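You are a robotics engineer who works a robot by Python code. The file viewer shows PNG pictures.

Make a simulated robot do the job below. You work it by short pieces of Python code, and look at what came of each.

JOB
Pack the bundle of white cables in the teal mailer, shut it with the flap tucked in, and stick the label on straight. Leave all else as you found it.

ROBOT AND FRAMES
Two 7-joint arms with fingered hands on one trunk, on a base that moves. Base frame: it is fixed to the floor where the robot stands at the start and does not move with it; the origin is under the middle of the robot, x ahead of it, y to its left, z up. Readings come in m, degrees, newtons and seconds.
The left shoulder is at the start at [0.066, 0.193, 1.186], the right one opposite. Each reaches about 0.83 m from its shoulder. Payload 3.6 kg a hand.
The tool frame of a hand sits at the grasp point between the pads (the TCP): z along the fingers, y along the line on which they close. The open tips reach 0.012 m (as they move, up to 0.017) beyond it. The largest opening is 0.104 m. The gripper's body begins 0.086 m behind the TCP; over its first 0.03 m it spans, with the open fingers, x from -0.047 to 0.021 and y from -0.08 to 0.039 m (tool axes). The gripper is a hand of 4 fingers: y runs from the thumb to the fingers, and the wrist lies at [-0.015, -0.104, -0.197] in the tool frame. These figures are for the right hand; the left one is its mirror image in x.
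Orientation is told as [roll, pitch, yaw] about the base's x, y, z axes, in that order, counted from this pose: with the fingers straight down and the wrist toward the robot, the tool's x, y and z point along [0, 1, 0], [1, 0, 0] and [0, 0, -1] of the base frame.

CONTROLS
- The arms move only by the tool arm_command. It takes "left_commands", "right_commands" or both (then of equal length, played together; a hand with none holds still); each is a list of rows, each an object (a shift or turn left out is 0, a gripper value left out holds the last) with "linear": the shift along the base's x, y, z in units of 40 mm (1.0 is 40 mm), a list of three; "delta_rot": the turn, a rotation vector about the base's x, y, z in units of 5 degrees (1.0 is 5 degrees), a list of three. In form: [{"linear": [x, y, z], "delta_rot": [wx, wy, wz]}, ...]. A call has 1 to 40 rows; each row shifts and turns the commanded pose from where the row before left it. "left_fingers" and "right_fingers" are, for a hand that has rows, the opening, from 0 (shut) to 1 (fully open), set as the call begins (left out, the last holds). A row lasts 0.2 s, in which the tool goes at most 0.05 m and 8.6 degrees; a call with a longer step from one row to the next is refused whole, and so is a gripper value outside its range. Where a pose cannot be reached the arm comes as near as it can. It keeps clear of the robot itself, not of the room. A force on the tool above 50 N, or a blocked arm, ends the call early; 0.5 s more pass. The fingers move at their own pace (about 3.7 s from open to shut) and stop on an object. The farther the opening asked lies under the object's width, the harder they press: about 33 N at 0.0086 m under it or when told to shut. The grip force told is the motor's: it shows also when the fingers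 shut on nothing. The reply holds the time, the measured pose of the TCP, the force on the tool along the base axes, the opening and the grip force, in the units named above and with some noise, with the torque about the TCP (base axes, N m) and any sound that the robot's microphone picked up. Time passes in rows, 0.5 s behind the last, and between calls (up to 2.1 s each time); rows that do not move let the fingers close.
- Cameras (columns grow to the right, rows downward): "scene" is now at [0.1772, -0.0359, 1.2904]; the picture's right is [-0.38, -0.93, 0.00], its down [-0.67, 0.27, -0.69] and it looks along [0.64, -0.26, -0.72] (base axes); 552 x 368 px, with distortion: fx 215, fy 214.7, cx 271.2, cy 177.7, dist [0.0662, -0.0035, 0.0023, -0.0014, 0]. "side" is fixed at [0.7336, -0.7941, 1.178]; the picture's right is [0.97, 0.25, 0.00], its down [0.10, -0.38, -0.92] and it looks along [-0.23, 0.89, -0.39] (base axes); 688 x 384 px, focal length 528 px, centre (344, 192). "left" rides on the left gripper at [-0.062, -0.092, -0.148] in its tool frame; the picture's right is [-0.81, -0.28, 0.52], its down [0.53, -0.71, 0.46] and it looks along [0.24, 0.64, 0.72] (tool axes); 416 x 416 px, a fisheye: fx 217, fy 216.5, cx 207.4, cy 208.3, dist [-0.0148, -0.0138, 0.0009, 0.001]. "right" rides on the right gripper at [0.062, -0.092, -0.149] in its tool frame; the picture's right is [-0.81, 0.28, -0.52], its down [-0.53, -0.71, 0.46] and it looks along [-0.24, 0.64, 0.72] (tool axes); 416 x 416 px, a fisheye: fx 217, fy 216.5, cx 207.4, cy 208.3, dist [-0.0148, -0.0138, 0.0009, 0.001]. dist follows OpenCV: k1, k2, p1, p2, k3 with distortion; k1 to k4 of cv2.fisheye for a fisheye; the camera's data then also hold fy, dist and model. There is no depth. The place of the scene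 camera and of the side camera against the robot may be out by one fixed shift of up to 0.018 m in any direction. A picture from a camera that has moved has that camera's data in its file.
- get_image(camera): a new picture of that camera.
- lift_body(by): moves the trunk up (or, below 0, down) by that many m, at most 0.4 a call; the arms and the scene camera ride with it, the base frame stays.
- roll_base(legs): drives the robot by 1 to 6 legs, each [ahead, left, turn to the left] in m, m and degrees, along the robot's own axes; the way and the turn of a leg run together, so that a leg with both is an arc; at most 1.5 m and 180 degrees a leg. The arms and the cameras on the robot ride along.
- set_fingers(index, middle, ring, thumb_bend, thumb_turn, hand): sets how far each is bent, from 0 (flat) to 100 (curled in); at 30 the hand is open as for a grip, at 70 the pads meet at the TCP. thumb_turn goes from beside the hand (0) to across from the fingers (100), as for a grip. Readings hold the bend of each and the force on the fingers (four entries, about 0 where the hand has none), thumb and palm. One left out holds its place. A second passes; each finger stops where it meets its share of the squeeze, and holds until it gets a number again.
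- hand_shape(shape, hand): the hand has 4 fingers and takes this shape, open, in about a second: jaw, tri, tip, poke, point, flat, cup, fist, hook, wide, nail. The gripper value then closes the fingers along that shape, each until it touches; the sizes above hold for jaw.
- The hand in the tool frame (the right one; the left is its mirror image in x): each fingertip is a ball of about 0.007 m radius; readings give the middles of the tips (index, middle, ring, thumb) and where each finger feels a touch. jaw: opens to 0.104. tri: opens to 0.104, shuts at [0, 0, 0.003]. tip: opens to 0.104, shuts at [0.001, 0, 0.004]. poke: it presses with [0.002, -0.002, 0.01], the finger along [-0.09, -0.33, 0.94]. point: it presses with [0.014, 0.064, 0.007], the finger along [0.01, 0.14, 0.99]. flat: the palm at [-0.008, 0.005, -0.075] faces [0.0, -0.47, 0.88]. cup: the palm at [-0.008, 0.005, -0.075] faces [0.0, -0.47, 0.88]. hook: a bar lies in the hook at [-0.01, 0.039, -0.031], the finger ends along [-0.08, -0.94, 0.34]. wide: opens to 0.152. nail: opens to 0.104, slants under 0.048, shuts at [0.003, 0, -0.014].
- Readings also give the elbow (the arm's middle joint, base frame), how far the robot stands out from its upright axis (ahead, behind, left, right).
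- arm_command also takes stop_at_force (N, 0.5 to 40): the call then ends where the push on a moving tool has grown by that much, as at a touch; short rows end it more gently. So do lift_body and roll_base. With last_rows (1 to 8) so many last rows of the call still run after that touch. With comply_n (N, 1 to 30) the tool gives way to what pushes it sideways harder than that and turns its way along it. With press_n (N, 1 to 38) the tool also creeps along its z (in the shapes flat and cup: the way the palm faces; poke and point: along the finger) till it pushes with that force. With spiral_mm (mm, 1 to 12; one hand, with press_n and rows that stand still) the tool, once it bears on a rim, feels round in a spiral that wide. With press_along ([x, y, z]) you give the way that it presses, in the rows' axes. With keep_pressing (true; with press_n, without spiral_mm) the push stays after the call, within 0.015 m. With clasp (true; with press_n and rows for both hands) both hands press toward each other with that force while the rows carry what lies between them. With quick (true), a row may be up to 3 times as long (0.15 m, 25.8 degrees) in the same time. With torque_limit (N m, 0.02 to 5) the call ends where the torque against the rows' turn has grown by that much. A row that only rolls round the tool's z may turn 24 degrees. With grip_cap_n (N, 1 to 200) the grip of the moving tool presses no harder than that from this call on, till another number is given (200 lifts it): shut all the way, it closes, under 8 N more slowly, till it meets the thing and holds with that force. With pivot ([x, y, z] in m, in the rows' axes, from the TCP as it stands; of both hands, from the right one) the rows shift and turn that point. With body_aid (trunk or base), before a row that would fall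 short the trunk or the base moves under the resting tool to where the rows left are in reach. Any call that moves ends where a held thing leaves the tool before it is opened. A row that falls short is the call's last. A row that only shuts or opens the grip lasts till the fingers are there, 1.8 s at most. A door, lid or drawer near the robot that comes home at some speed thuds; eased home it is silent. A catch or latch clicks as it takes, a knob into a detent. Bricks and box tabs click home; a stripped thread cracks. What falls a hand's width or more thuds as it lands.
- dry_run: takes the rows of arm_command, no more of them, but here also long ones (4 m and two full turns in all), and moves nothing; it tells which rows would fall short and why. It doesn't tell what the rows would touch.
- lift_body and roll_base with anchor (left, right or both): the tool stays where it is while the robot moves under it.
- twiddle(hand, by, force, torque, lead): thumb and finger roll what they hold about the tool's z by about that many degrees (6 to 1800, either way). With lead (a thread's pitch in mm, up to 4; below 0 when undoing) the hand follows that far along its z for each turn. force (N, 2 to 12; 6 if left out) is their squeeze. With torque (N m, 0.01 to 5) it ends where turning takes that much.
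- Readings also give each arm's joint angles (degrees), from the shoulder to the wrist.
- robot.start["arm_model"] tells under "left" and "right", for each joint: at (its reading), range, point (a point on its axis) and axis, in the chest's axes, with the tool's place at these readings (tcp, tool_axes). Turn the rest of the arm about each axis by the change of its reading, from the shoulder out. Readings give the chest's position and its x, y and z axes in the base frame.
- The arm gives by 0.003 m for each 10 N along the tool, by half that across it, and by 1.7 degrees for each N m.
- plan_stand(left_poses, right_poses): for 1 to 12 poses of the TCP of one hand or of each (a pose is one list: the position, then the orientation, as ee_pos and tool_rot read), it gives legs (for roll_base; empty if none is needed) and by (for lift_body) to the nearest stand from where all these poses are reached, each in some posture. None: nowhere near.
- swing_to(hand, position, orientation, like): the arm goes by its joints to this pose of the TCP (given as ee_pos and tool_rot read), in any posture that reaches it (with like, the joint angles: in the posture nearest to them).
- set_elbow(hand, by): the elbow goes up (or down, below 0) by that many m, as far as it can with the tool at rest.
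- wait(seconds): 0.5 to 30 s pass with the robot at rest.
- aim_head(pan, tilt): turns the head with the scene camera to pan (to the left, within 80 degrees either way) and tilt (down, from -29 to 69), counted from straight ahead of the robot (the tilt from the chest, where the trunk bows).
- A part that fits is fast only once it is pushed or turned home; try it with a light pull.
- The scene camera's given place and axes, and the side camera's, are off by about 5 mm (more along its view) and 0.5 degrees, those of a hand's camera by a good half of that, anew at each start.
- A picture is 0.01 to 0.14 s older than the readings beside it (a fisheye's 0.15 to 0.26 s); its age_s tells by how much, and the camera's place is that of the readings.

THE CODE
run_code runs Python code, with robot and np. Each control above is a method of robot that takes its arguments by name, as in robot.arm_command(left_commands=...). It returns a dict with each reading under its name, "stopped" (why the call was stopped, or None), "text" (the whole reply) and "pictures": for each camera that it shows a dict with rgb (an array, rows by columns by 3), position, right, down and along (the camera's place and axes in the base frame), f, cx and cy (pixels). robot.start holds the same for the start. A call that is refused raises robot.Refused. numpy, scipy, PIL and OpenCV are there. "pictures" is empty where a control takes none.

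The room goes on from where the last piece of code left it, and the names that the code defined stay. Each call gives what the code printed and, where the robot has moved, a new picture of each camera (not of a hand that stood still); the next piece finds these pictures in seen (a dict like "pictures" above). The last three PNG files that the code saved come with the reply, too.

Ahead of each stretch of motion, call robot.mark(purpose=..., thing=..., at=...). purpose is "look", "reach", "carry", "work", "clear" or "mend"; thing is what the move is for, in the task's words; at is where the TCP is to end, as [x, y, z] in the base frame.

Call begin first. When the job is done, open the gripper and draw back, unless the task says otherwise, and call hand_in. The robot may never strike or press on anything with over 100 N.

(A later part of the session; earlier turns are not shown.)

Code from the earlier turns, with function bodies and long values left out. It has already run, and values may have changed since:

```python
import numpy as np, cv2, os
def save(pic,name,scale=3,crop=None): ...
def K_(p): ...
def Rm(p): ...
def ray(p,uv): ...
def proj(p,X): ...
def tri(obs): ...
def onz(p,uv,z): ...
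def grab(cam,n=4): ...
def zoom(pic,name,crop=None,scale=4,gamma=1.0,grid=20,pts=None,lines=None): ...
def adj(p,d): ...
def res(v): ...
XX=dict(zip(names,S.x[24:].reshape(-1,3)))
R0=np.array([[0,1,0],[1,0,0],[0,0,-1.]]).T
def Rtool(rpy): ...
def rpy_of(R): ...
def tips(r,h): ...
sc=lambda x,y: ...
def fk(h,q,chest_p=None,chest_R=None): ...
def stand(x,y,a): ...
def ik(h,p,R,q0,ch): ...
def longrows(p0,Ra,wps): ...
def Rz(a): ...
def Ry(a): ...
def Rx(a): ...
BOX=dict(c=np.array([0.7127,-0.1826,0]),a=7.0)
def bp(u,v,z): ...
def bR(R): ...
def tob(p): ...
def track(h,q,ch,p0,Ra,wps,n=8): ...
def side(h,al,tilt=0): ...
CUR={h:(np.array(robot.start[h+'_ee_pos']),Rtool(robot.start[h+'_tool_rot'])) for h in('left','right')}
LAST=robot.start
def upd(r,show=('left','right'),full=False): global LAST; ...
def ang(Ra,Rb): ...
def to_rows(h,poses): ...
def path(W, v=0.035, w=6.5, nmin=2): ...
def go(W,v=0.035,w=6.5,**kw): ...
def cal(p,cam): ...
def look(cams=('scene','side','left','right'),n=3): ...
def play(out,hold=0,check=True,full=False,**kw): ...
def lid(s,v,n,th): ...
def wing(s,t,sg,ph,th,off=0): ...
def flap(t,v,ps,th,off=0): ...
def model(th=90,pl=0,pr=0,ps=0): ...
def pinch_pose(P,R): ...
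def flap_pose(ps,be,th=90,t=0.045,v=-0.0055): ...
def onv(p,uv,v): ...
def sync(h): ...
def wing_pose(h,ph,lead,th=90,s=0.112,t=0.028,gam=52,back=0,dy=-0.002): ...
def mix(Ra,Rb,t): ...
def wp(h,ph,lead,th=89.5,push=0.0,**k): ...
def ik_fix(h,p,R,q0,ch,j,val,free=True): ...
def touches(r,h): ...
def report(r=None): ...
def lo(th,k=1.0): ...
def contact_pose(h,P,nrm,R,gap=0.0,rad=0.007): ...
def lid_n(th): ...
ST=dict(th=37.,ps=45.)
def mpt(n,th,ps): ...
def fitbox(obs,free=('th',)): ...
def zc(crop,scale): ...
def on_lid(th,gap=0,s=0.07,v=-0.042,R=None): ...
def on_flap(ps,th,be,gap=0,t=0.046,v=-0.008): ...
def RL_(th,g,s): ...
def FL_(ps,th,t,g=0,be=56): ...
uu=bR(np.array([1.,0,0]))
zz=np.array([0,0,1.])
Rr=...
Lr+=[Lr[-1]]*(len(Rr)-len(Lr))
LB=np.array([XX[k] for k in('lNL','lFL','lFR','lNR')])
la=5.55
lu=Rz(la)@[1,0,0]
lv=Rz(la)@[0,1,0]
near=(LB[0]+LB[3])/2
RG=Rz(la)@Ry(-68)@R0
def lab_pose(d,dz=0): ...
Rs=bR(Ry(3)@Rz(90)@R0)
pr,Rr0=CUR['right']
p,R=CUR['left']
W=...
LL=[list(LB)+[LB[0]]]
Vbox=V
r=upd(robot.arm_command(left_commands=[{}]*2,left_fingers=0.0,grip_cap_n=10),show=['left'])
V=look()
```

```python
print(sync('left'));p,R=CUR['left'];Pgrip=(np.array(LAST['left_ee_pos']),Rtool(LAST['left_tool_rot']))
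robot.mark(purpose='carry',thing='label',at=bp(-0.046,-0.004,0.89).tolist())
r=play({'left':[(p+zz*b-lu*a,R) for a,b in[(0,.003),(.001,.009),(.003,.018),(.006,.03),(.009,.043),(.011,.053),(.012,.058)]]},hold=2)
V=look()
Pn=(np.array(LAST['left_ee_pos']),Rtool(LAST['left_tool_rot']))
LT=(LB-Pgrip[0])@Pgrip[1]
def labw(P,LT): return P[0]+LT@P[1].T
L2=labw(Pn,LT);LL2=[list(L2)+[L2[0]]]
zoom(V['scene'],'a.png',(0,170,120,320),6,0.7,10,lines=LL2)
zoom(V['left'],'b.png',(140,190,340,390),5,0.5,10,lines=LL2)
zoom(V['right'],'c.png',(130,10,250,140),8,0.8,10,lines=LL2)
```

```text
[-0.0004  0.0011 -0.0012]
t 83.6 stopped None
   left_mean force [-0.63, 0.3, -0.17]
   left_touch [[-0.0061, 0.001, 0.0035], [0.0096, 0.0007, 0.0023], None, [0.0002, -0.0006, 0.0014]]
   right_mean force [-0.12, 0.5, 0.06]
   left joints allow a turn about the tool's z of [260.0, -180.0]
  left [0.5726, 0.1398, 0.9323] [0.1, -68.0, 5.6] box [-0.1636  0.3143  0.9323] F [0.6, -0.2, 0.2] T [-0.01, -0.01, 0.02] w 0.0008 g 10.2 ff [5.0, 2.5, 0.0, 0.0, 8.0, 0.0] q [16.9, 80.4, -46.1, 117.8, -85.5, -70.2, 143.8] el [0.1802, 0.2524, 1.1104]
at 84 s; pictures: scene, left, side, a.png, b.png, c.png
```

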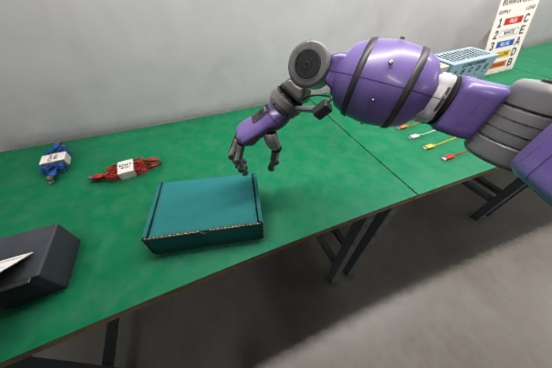

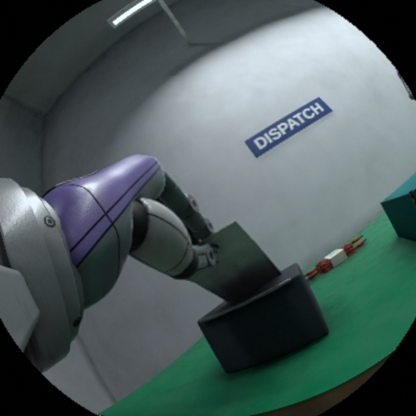

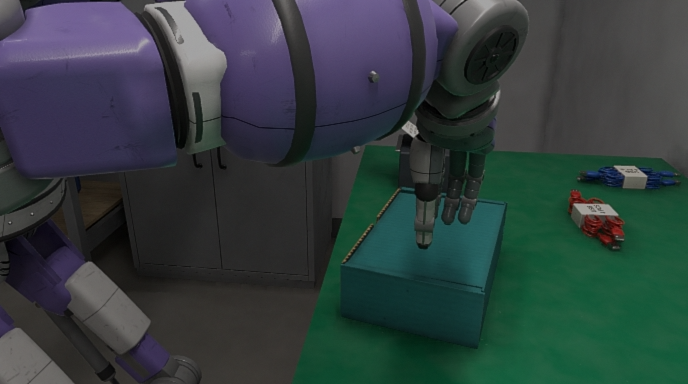

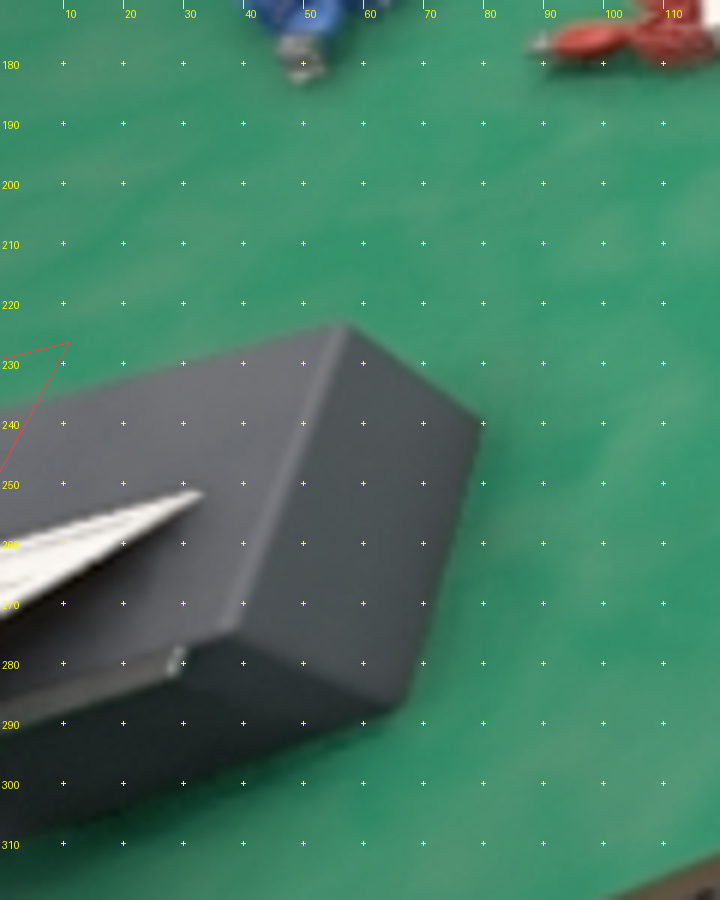

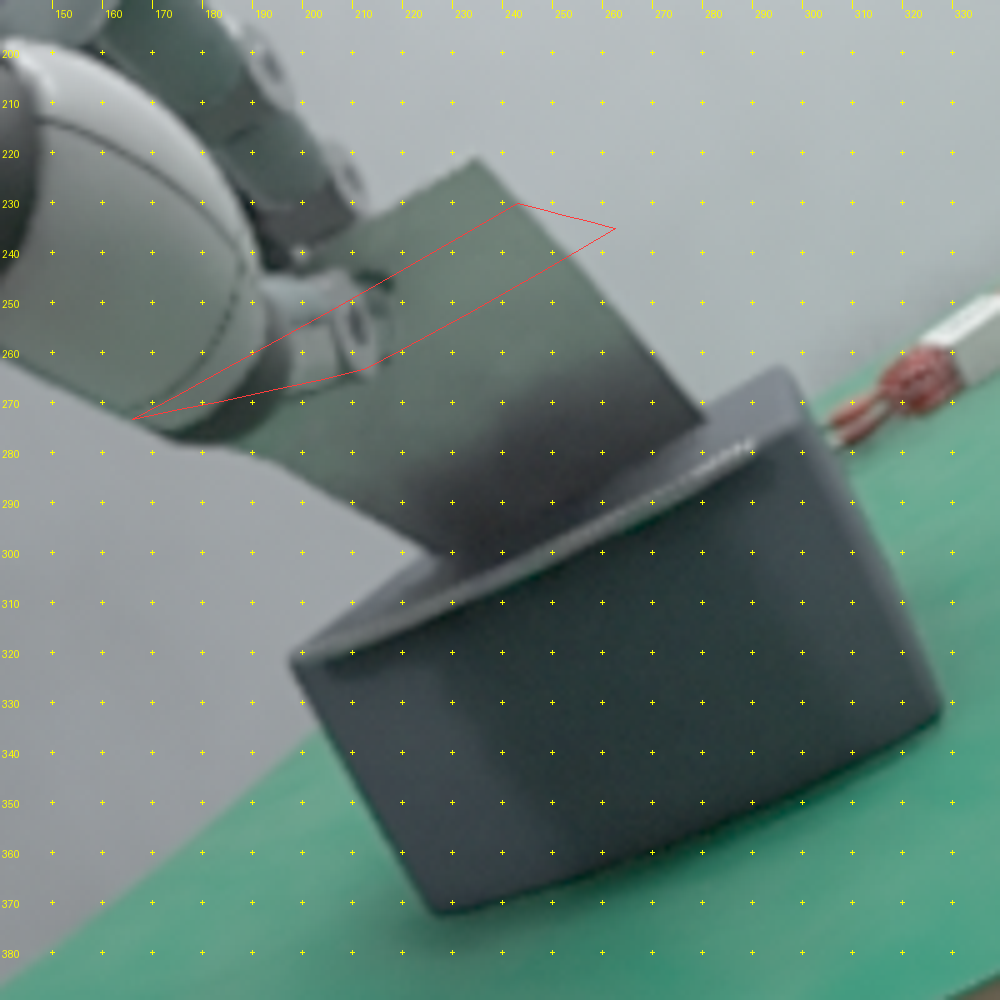

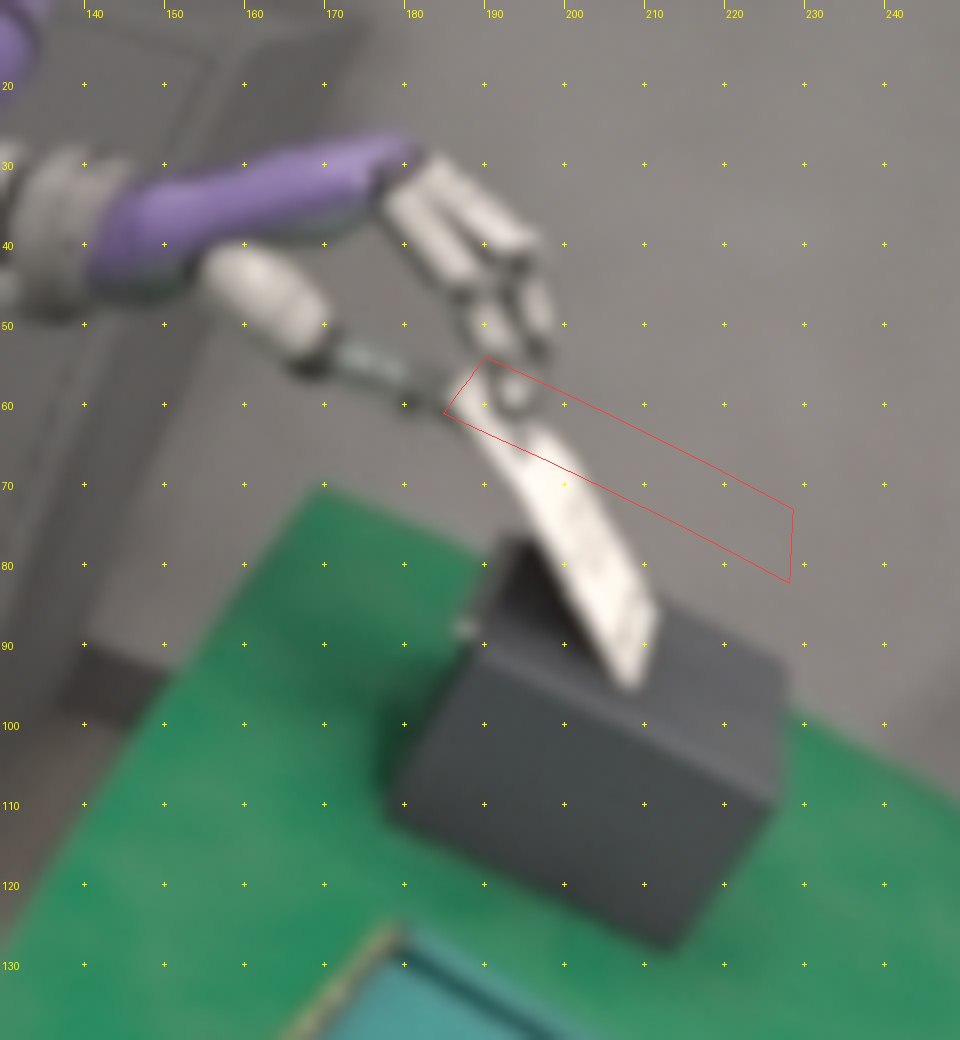

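```python
print(sync('left'));p,R=CUR['left']
def hand_over(u,z,be,v=-0.004,yaw=0): return (bp(u,v,z),bR(Rz(yaw)@Ry(-be)@R0))
W={'left':[(p+[0.006,-0.005,0.024],Rz(la)@Ry(-74)@R0),((0.63,-0.03,0.975),Rz(0)@Ry(-74)@R0),hand_over(-0.018,0.968,70)]}
pp=path(W,v=0.035)
t=robot.dry_run(left_commands=to_rows('left',pp['left']+[hand_over(-0.02,0.94,68),hand_over(-0.035,0.91,64),hand_over(-0.046,0.887,60),hand_over(-0.09,0.89,60)]))['text'];print(t)
if 'fall short' not in t:
    r=play(pp,hold=2);V=look()
    zoom(V['scene'],'a.png',(130,150,280,270),7,0.7,10)
    zoom(V['left'],'b.png',(140,190,380,390),4.5,0.5,10)
    zoom(V['right'],'c.png',(90,70,290,250),5,0.8,10)
```

```text
[-0.0008  0.0008  0.0002]
every row is in reach
left fingertips at the last pose, as now bent (base frame): [[0.615, -0.191, 0.892], [0.617, -0.176, 0.894], [0.615, -0.157, 0.895], [0.609, -0.185, 0.885]]
t 86.6 stopped None
   left_mean force [-0.12, -0.32, -0.14]
   left_touch [[-0.0072, 0.0, 0.0035], [0.0104, -0.0007, 0.0012], None, [-0.0005, 0.0001, 0.0025]]
   right_mean force [-0.01, -0.02, 0.07]
   left joints allow a turn about the tool's z of [240.0, -100.0]
  left [0.6808, -0.1929, 0.9701] [0.5, -70.0, -7.3] box [-0.0179 -0.0038  0.9701] F [-0.9, -0.1, 0.3] T [0.03, 0.05, 0.0] w 0.0004 g 10.2 ff [4.8, 2.8, 0.0, 0.0, 7.6, 0.1] q [43.7, 27.5, -58.9, 116.1, -75.2, -49.1, 91.7] el [0.2913, 0.0838, 0.9147]
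at 87 s; pictures: scene, left, side, a.png, b.png, c.png
```

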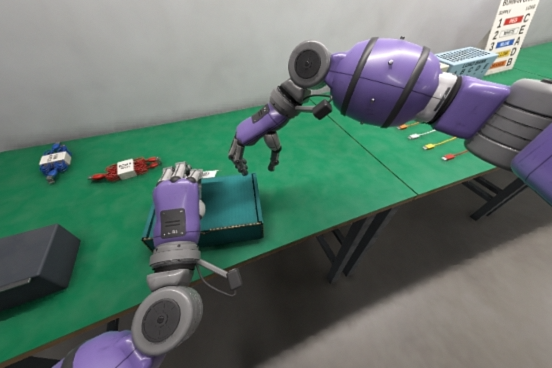

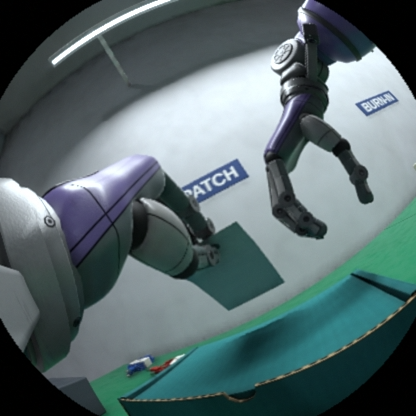

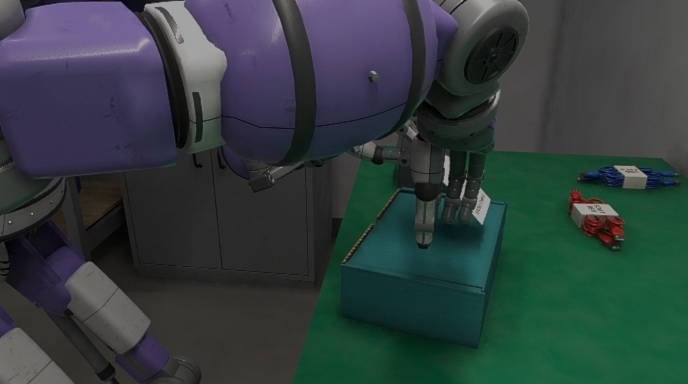

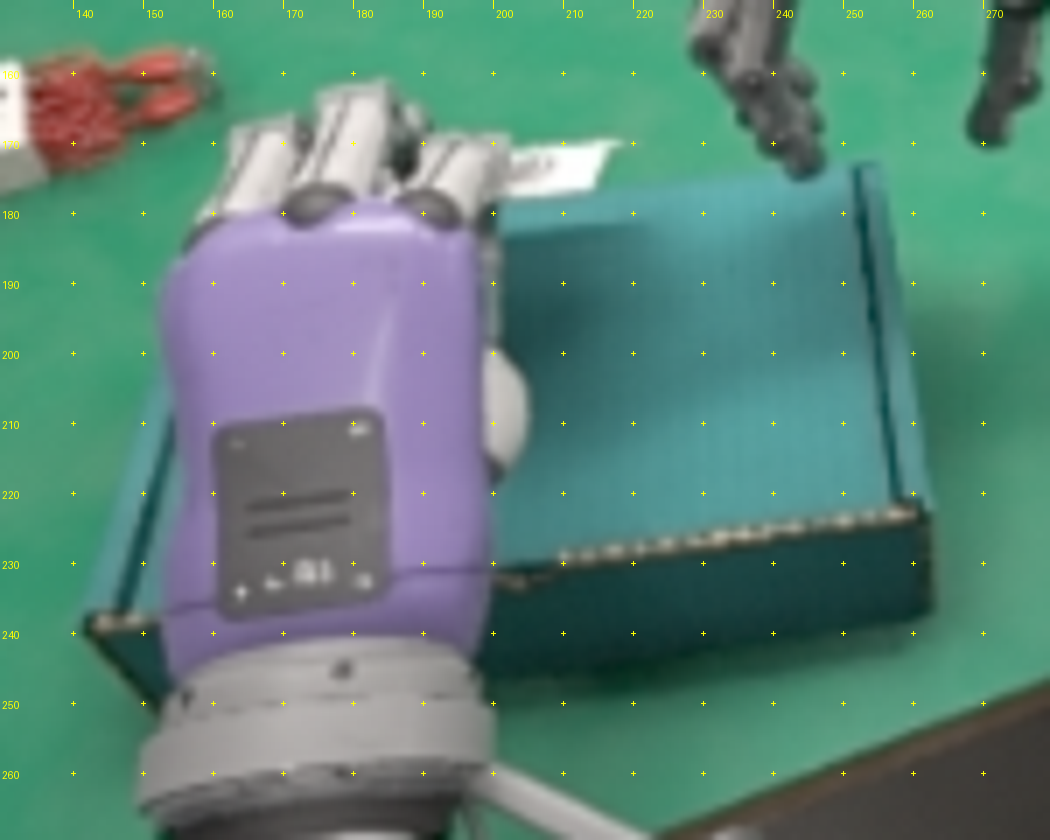

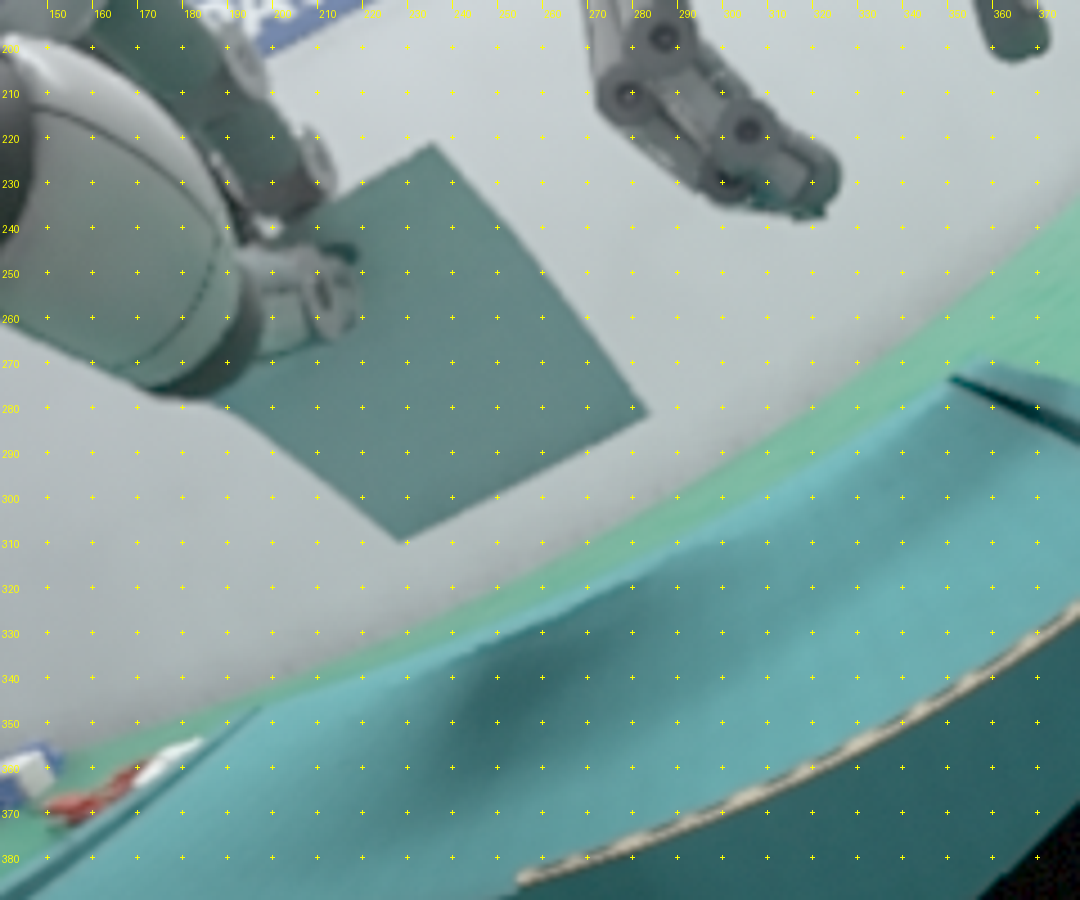

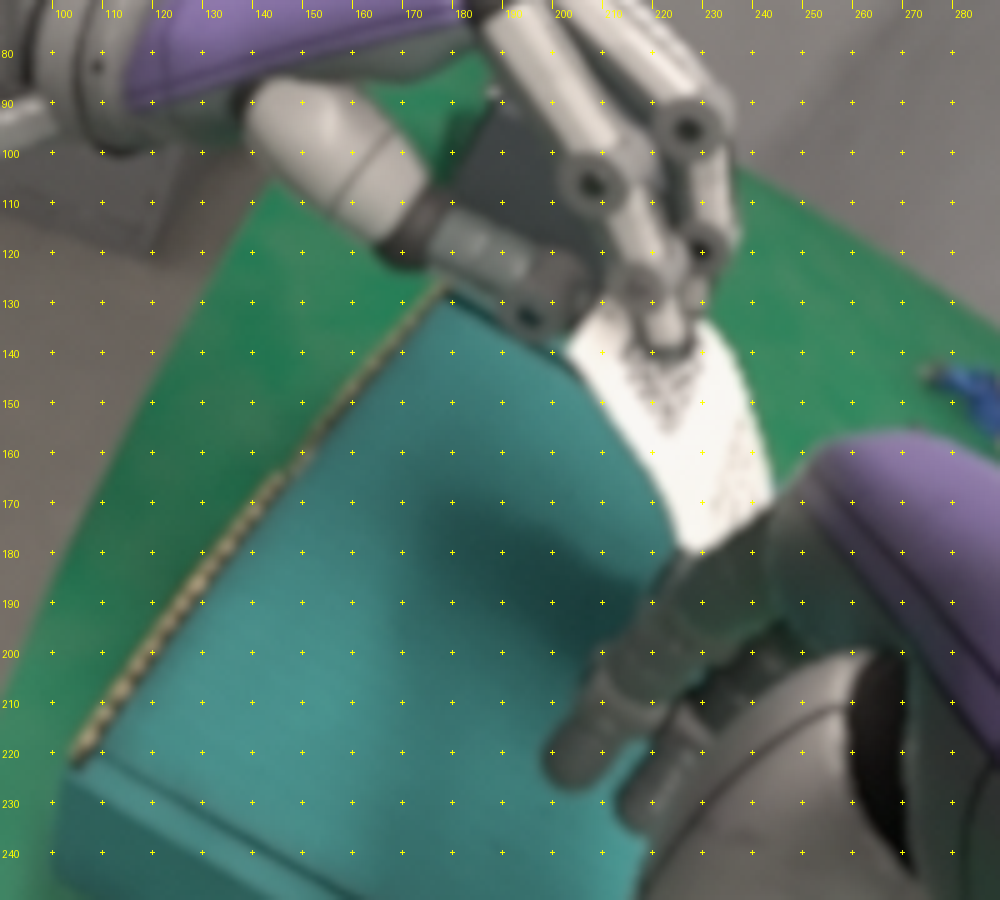

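```python
zoom(V['side'],'a.png',(430,150,520,240),10,0.8,10)
s_=zc((130,150),7);l_=zc((140,190),4.5);r_=zc((90,70),5);d_=zc((320,100),4.5)
ST['th']=0
fitbox([(V['scene'],'FLT',s_(83,622)),(V['scene'],'FRT',s_(931,511)),(V['scene'],'BRT',s_(878,163)),(V['scene'],'FRB',s_(934,612)),
 (Vbox['side'],'FRT',d_(92,742)),(Vbox['side'],'BRT',d_(742,875)),(Vbox['side'],'BLT',d_(842,462)),(Vbox['side'],'FLT',d_(355,394)),(Vbox['side'],'BRB',d_(710,1120)),
 (V['right'],'FRT',r_(63,778)),(V['right'],'FLT',r_(440,277))])
for nm,pic,A,B in[('scene front',V['scene'],s_(95,622),s_(905,513)),('side front',Vbox['side'],d_(352,400),d_(106,730)),('side right',Vbox['side'],d_(92,742),d_(742,875)),('right front',V['right'],r_(440,288),r_(82,752))]:
    d=onz(pic,B,0.8675)-onz(pic,A,0.8675);print(nm,np.degrees(np.arctan2(d[1],d[0])))
print('NR',tob(tri([(V['left'],l_(432,142)),(V['right'],r_(565,350))])[0]))
print('FR',tob(tri([(V['left'],l_(650,413)),(V['scene'],s_(622,141))])[0]))
```

```text
{'c': array([ 0.6998, -0.1918,  0.    ]), 'a': np.float64(-6.326248986461458)} {'th': np.float64(0.0), 'ps': 45.0} [ 0.5  0.9 -0.4 -0.6  0.1 -0.9  0.1  0.3 -0.2  0.6 -0.7 -0.1 -0.9  0.6 -0.2  0.3 -0.3 -0.8  0.8  0.6  2.5 -0.2  0. ]
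scene front -97.0081100226631
side front -96.21259752866821
side right -6.789383701348477
right front -96.38638035670398
NR [-0.0323 -0.0375  0.9732]
FR [ 0.0583 -0.0348  0.9079]
at 87 s; pictures: a.png
```

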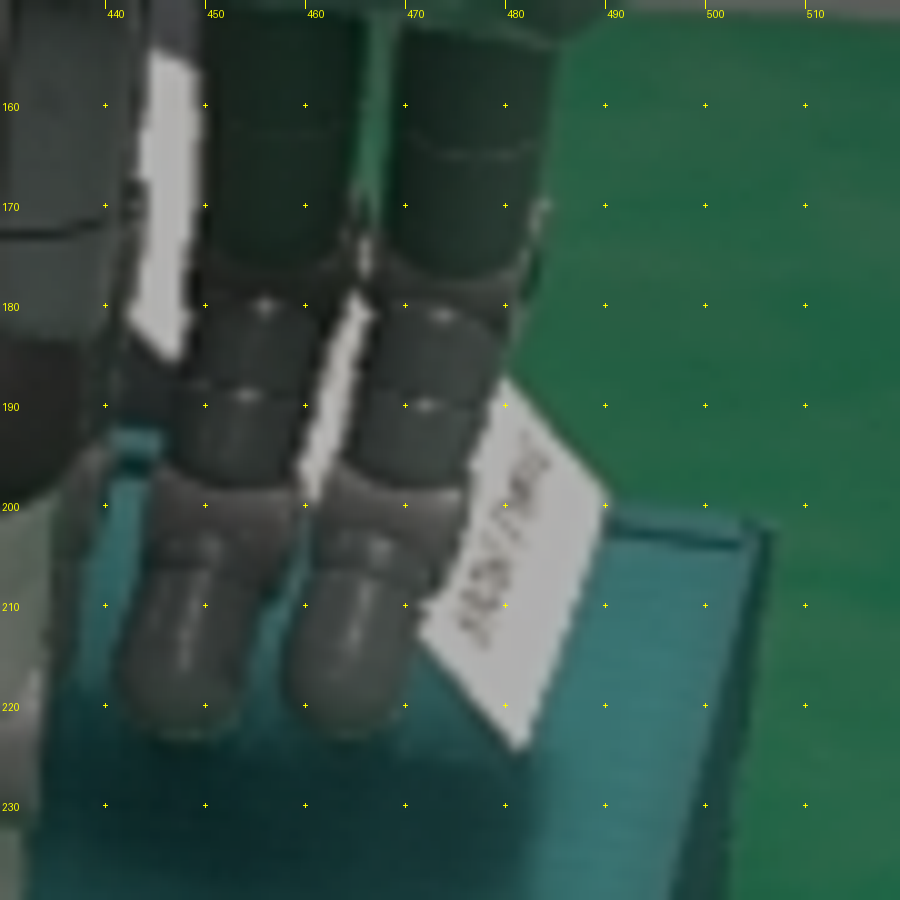

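```python
BOX['a']=-6.5
q_=zc((430,150),10)
FR=tri([(V['left'],l_(650,413)),(V['scene'],s_(622,141)),(V['side'],q_(521,756))]);FL=tri([(V['left'],l_(401,543)),(V['side'],q_(609,493))])
print(tob(FR[0]),FR[1],tob(FL[0]),FL[1])
FR2=tri([(V['left'],l_(650,413)),(V['side'],q_(521,756))]);e=tob(FL[0])-tob(FR2[0]);print(e,'yaw of far edge',np.degrees(np.arctan2(-e[0],e[1])),'roll',np.degrees(np.arctan2(e[2],e[1])))
print(tob(tri([(V['scene'],s_(622,141)),(V['side'],q_(521,756))])[0]))
print('NR',tob(tri([(V['left'],l_(432,142)),(V['right'],r_(565,350))])[0]))
off=np.array([2.5,-1.0])
print([tob(tri([(V['left'],np.array(a)+off),(V[c],b)])[0]) for a,c,b in[(l_(650,413),'side',q_(521,756)),(l_(401,543),'side',q_(609,493)),(l_(432,142),'right',r_(565,350))]])
print(LAST['left_tool_rot'],(Rz(6.5)@Rtool(LAST['left_tool_rot'])))
```

```text
[ 0.0616 -0.0347  0.905 ] [array([-0.3,  2.5]), array([ 1.2, -0.1]), array([ 0.5, -2.5])] [0.0622 0.0393 0.9053] [array([0.6, 0.5]), array([ 0.1, -0.7])]
[ 0.0004  0.0767 -0.0001] yaw of far edge -0.2936594645319215 roll -0.09835297200184505
[ 0.0623 -0.0322  0.9021]
NR [-0.0322 -0.0376  0.9732]
[array([ 0.062 , -0.04  ,  0.9057]), array([0.0624, 0.0362, 0.9058]), array([-0.032 , -0.0393,  0.9735])]
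[0.5, -70.0, -7.3] [[ 0.0058  0.342   0.9397]
 [ 1.     -0.0048 -0.0044]
 [ 0.003   0.9397 -0.342 ]]
at 87 s; pictures: none, as the robot has not moved
```

```python
print(sync('left'));p,R=CUR['left']
def lay(H,be,du=0):
    u=0.0585-np.sqrt(0.1**2-min(H,0.064)**2)+du;Rr=bR(Ry(-be)@R0)
    return (bp(u,-0.0035,0.866+H)-Rr[:,2]*0.0035,Rr)
seq=[lay(.097,70,.002),lay(.085,70,.001),lay(.073,70),lay(.064,70),lay(.056,69),lay(.047,67.5),lay(.038,66),lay(.03,64.5),lay(.025,63.5),lay(.022,63)]
r=play({'left':seq},hold=2);V=look();report()
TG=[bp(a*0.058,b*0.039,0.8665) for a,b in[(-1,1),(1,1),(1,-1),(-1,-1),(-1,1)]]
zoom(V['scene'],'a.png',(130,150,280,270),7,0.7,10,lines=[TG])
zoom(V['side'],'b.png',(330,160,520,300),5.5,0.7,10,lines=[TG])
zoom(V['right'],'c.png',(80,90,260,250),5.5,0.8,10,lines=[TG])
```

```text
[ 0.0003 -0.0001 -0.002 ]
t 89.1 stopped None
   left_mean force [0.39, -0.2, -0.08]
   left_touch [[-0.0076, 0.0003, 0.0036], [0.0108, 0.0002, 0.0022], None, [-0.0013, -0.0006, 0.0015]]
   right_mean force [0.2, -0.11, -0.09]
   left joints allow a turn about the tool's z of [220.0, -100.0]
  left [0.6585, -0.1909, 0.8899] [-0.1, -63.5, -6.3] box [-0.0411 -0.0038  0.8899] F [0.3, -1.2, -0.1] T [0.0, 0.0, 0.01] w 0.0004 g 10.5 ff [4.8, 2.7, 0.1, 0.0, 7.5, 0.0] q [38.4, 28.0, -61.5, 110.3, -79.5, -50.2, 97.8] el [0.2666, 0.0796, 0.908]
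left touch [array([-0.0377, -0.0114,  0.8886]), array([-0.039 ,  0.007 ,  0.8891]), None, array([-0.04  , -0.0051,  0.8887])] 
   tips [array([-0.0355, -0.0111,  0.8921]), array([-0.0355,  0.0072,  0.8937]), array([-0.0393,  0.0243,  0.8952]), array([-0.0422, -0.0051,  0.8836])] wrist [-0.2638  0.0108  0.8847]
right touch [] 
   tips [array([ 0.0117, -0.0961,  0.9363]), array([ 0.0285, -0.0968,  0.936 ]), array([ 0.0442, -0.0972,  0.9389]), array([ 0.0178, -0.1552,  0.9375])] wrist [ 0.0431 -0.2296  1.1361]
at 89 s; pictures: scene, left, side, a.png, b.png, c.png
```

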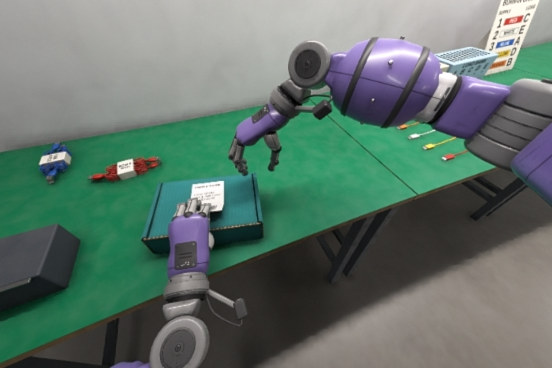

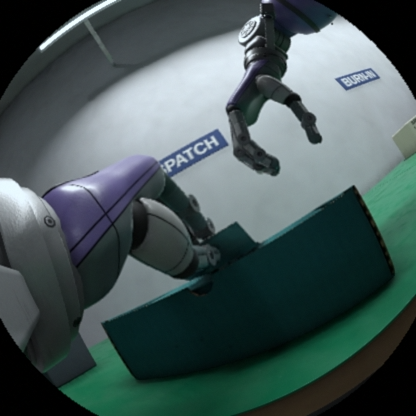

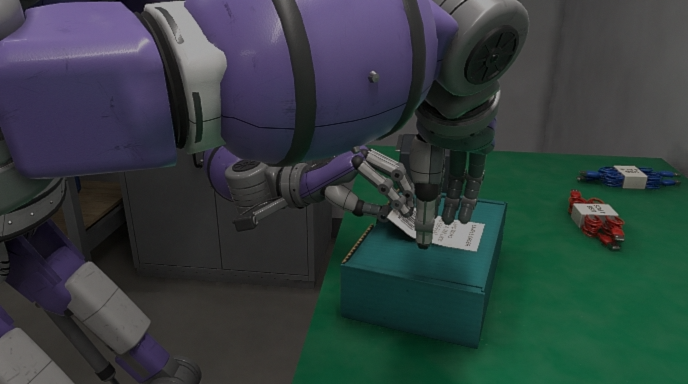

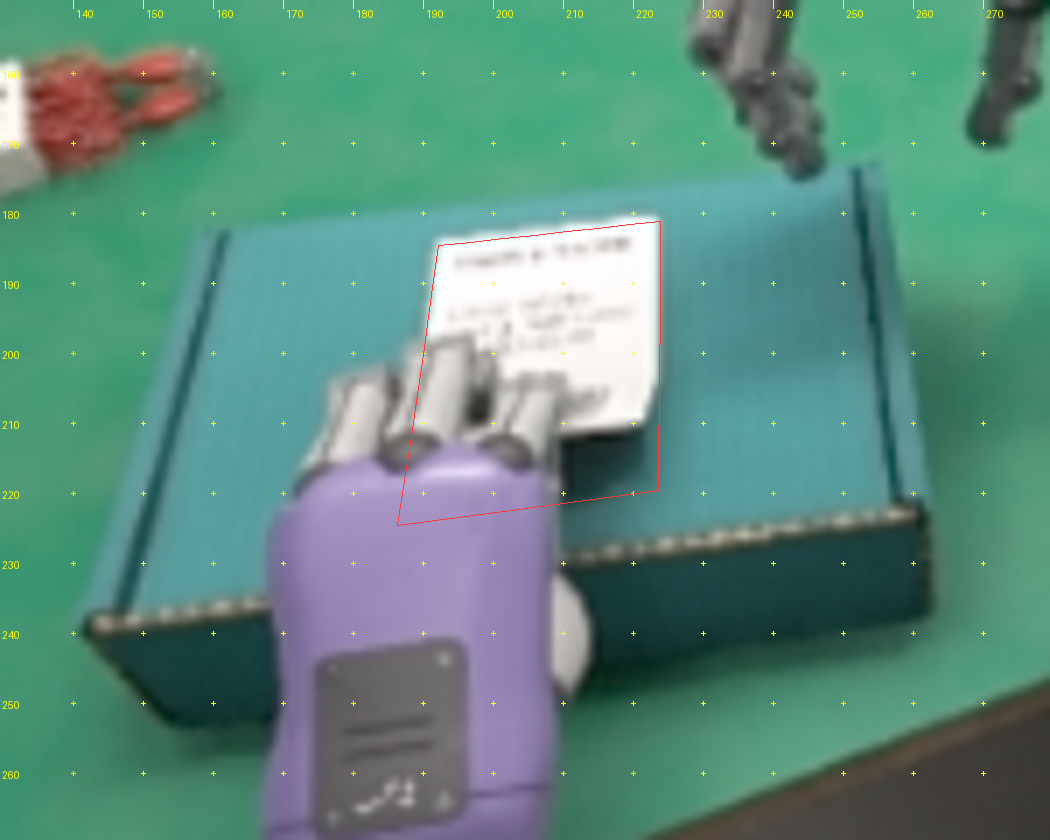

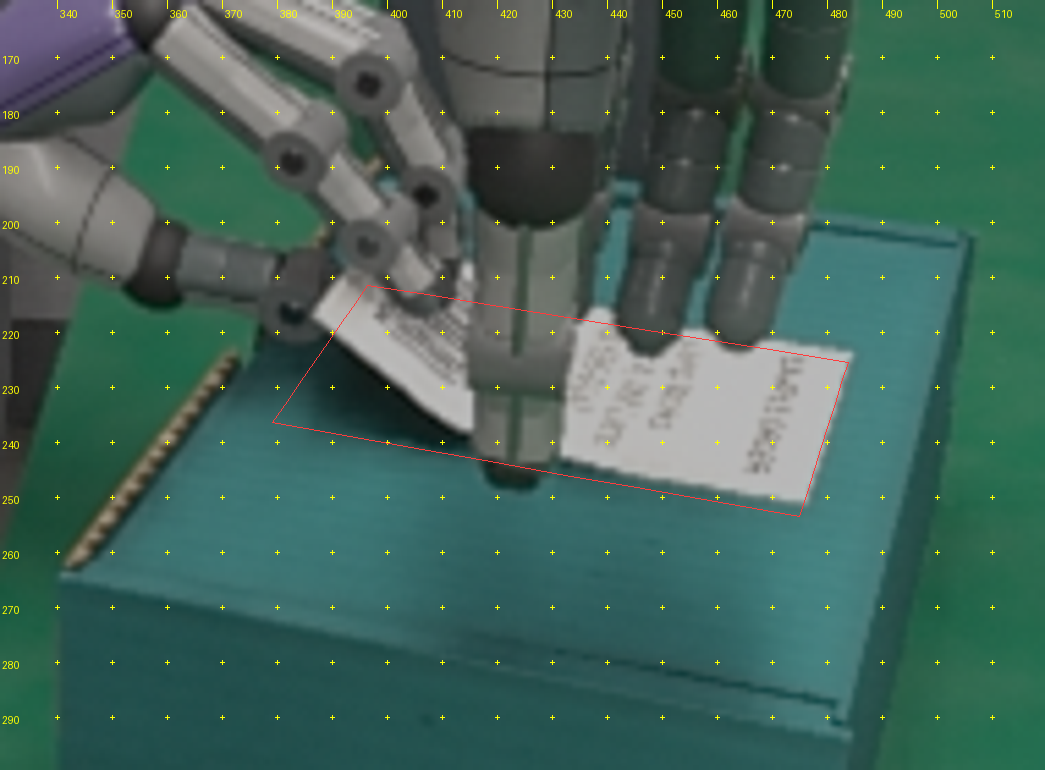

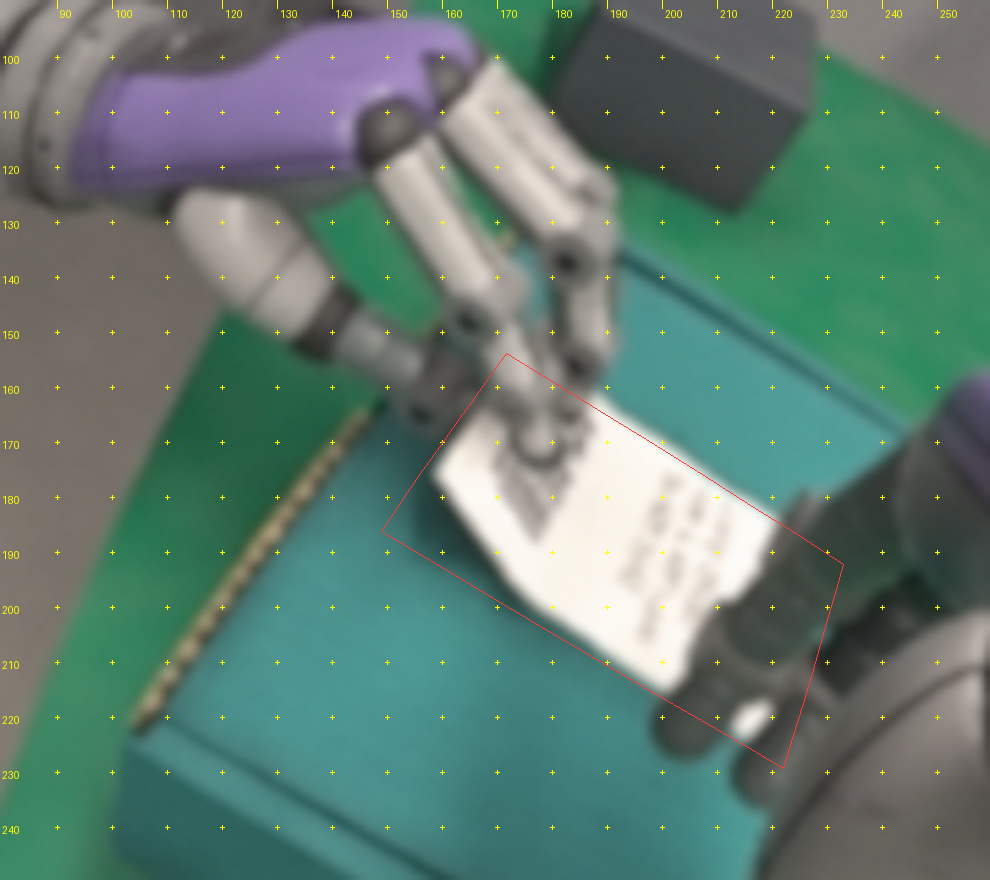

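```python
print(sync('right'));Rs=bR(Ry(1)@Rz(90)@R0)
robot.mark(purpose='work',thing='label',at=bp(0.044,0.001,0.8765).tolist())
pp=path({'right':[(bp(0.04,-0.035,0.915),Rs),(bp(0.044,0.001,0.889),Rs)]},v=0.03)
pp['right']+=[(bp(0.044,0.001,z),Rs) for z in(0.882,0.8785,0.8762)]
r=play(pp,hold=2);V=look();report()
zoom(V['scene'],'a.png',(130,150,280,270),7,0.7,10,lines=[TG])
zoom(V['right'],'c.png',(40,90,300,350),4,0.8,20,lines=[TG])
```

```text
[ 0.0007  0.0008 -0.0007]
t 91.4 stopped None
   left_mean force [1.45, 0.48, 0.23]
   left_touch [[-0.0065, 0.0003, 0.004], [0.0114, 0.0001, 0.0018], None, [-0.0011, 0.0005, 0.0021]]
   right_mean force [-1.09, -0.11, 10.91]
   right_touch [[0.0102, 0.0304, 0.0118], [-0.0129, 0.0265, 0.0115], None, [0.0008, -0.0344, 0.0121]]
   right joints allow a turn about the tool's z of [170.0, -40.0]
  right [0.7432, -0.1949, 0.8824] [0.8, -0.2, 83.4] box [0.0435 0.0018 0.8824] F [-1.1, -0.8, 10.8] T [-0.08, -0.01, -0.02] w 0.0445 g 0.1 ff [0.2, 4.5, 0.1, 0.0, 6.1, 0.0] q [96.0, 25.5, -74.6, 71.8, 93.3, -59.6, -38.7] el [0.5441, -0.5049, 1.0886]
left touch [array([-0.0377, -0.0103,  0.8886]), array([-0.0399,  0.0076,  0.8894]), None, array([-0.0394, -0.0049,  0.8896])] 
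   tips [array([-0.0359, -0.0111,  0.8922]), array([-0.0376,  0.0075,  0.8933]), array([-0.0397,  0.0243,  0.8954]), array([-0.0426, -0.0051,  0.8838])] wrist [-0.2643  0.0101  0.8853]
right touch [array([0.0332, 0.0323, 0.8708]), array([0.0563, 0.0284, 0.8708]), None, array([ 0.0425, -0.0325,  0.8702])] 
   tips [array([0.0376, 0.0313, 0.8784]), array([0.0548, 0.0293, 0.879 ]), array([0.07  , 0.0303, 0.8823]), array([ 0.0429, -0.029 ,  0.8788])] wrist [ 0.0611 -0.1029  1.0788]
at 91 s; pictures: scene, right, side, a.png, c.png
```

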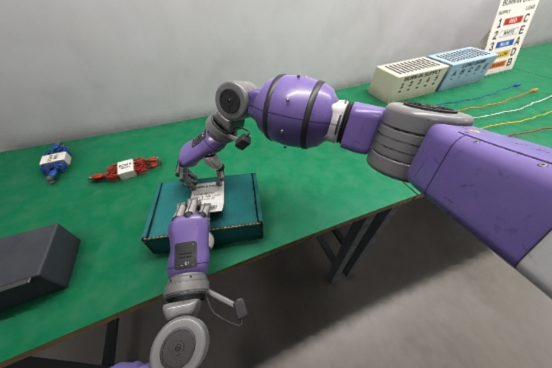

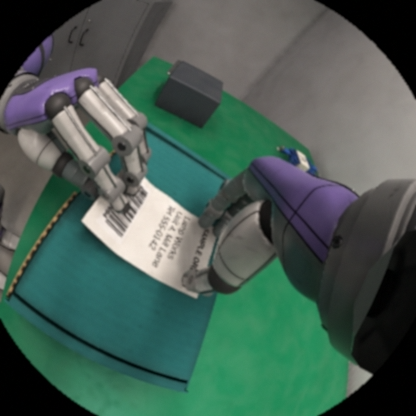

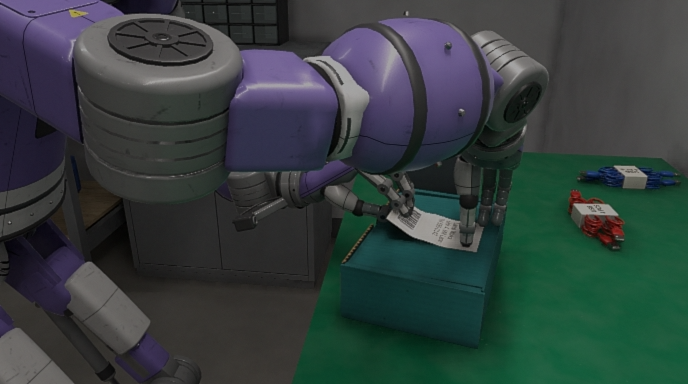

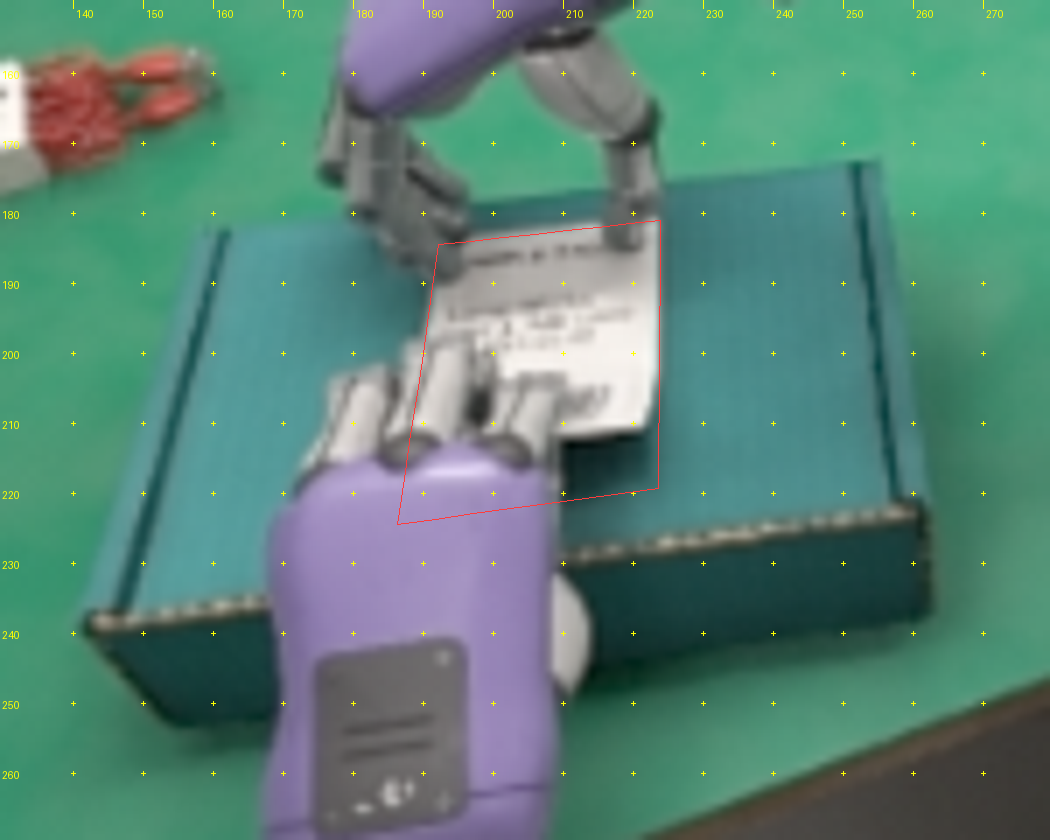

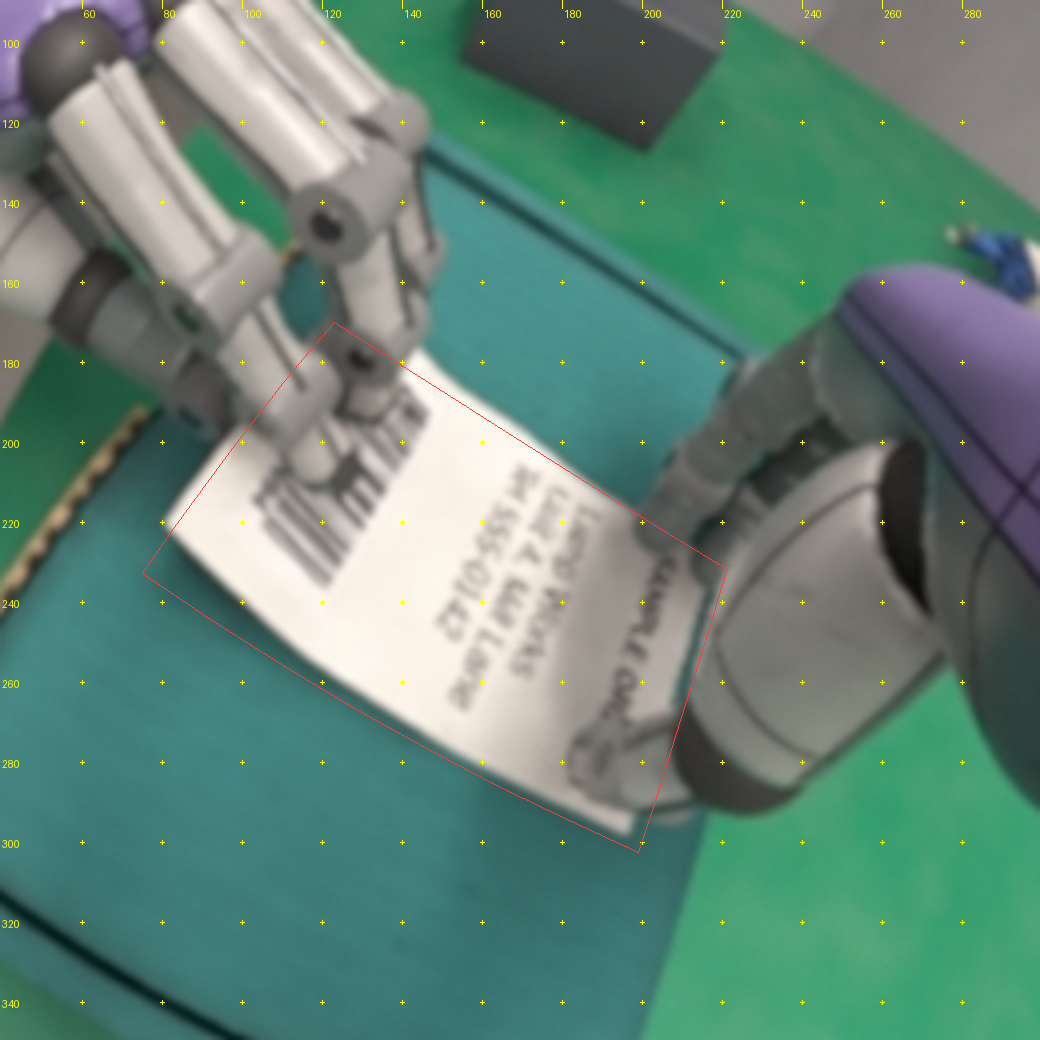

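```python
print(sync('left'));p,R=CUR['left'];uu=bR(np.array([1.,0,0]));vv=bR(np.array([0,1.,0]))
robot.mark(purpose='clear',thing='label',at=(p-uu*0.075+zz*0.012).tolist())
r=play({'left':[(p+zz*0.0015,R),(p+zz*0.003,R),(p+zz*0.003,R),(p+zz*0.003,R)]},left_fingers=0.11)
if r['left_width']>0.006:
    r=play({'left':[(p-uu*a+zz*b,R) for a,b in[(.005,.003),(.016,.003),(.032,.004),(.052,.007),(.068,.01),(.075,.012)]]})
V=look();report()
zoom(V['scene'],'a.png',(130,150,280,270),7,0.7,10,lines=[TG])
zoom(V['side'],'b.png',(330,160,520,300),5.5,0.7,10)
```

```text
[-0.0002  0.0003 -0.0007]
t 92.7 stopped None
   left_mean force [1.01, 0.08, -0.34]
   left_touch [None, None, None, [-0.0015, -0.0057, 0.0016]]
   right_mean force [-1.34, -1.27, 10.82]
   right_touch [None, [-0.012, 0.0269, 0.012], None, [0.0023, -0.0342, 0.0119]]
   left joints allow a turn about the tool's z of [220.0, -100.0]
  left [0.6568, -0.1908, 0.892] [0.1, -63.4, -6.3] box [-0.0428 -0.0039  0.892 ] F [1.7, 0.3, -1.1] T [0.01, 0.01, 0.04] w 0.0116 g 0.0 ff [0.0, 0.0, 0.0, 0.1, 0.7, 0.0] q [38.5, 27.9, -61.3, 110.8, -78.9, -50.1, 97.1] el [0.2697, 0.0847, 0.9077]
t 94.3 stopped None
   left_touch [None, None, None, [-0.0007, -0.0026, 0.0005]]
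   right_touch [None, [-0.015, 0.0277, 0.0122], None, [0.0028, -0.0325, 0.0113]]
   left joints allow a turn about the tool's z of [230.0, -80.0]
  left [0.5825, -0.181, 0.9008] [0.1, -63.4, -6.3] box [-0.1177 -0.0025  0.9008] F [0.0, 0.6, 0.3] T [-0.01, 0.01, -0.03] w 0.0099 g 0.1 ff [0.0, 0.0, 0.0, 0.0, 0.4, 0.0] q [29.6, 34.7, -64.2, 122.6, -84.3, -55.4, 95.1] el [0.2167, 0.1064, 0.9127]
left touch [None, None, None, array([-0.1184, -0.0033,  0.8983])] 
   tips [array([-0.1098, -0.0094,  0.9086]), array([-0.1108,  0.0086,  0.9083]), array([-0.1149,  0.0261,  0.9104]), array([-0.1209, -0.0039,  0.8906])] wrist [-0.3405  0.0113  0.896 ]
right touch [None, array([0.0569, 0.0309, 0.8703]), None, array([ 0.0392, -0.0293,  0.871 ])] 
   tips [array([0.0361, 0.0325, 0.8786]), array([0.0529, 0.0331, 0.8782]), array([0.0684, 0.0316, 0.8826]), array([ 0.0418, -0.0259,  0.8797])] wrist [ 0.06   -0.1026  1.0784]
at 94 s; pictures: scene, left, side, a.png, b.png
```

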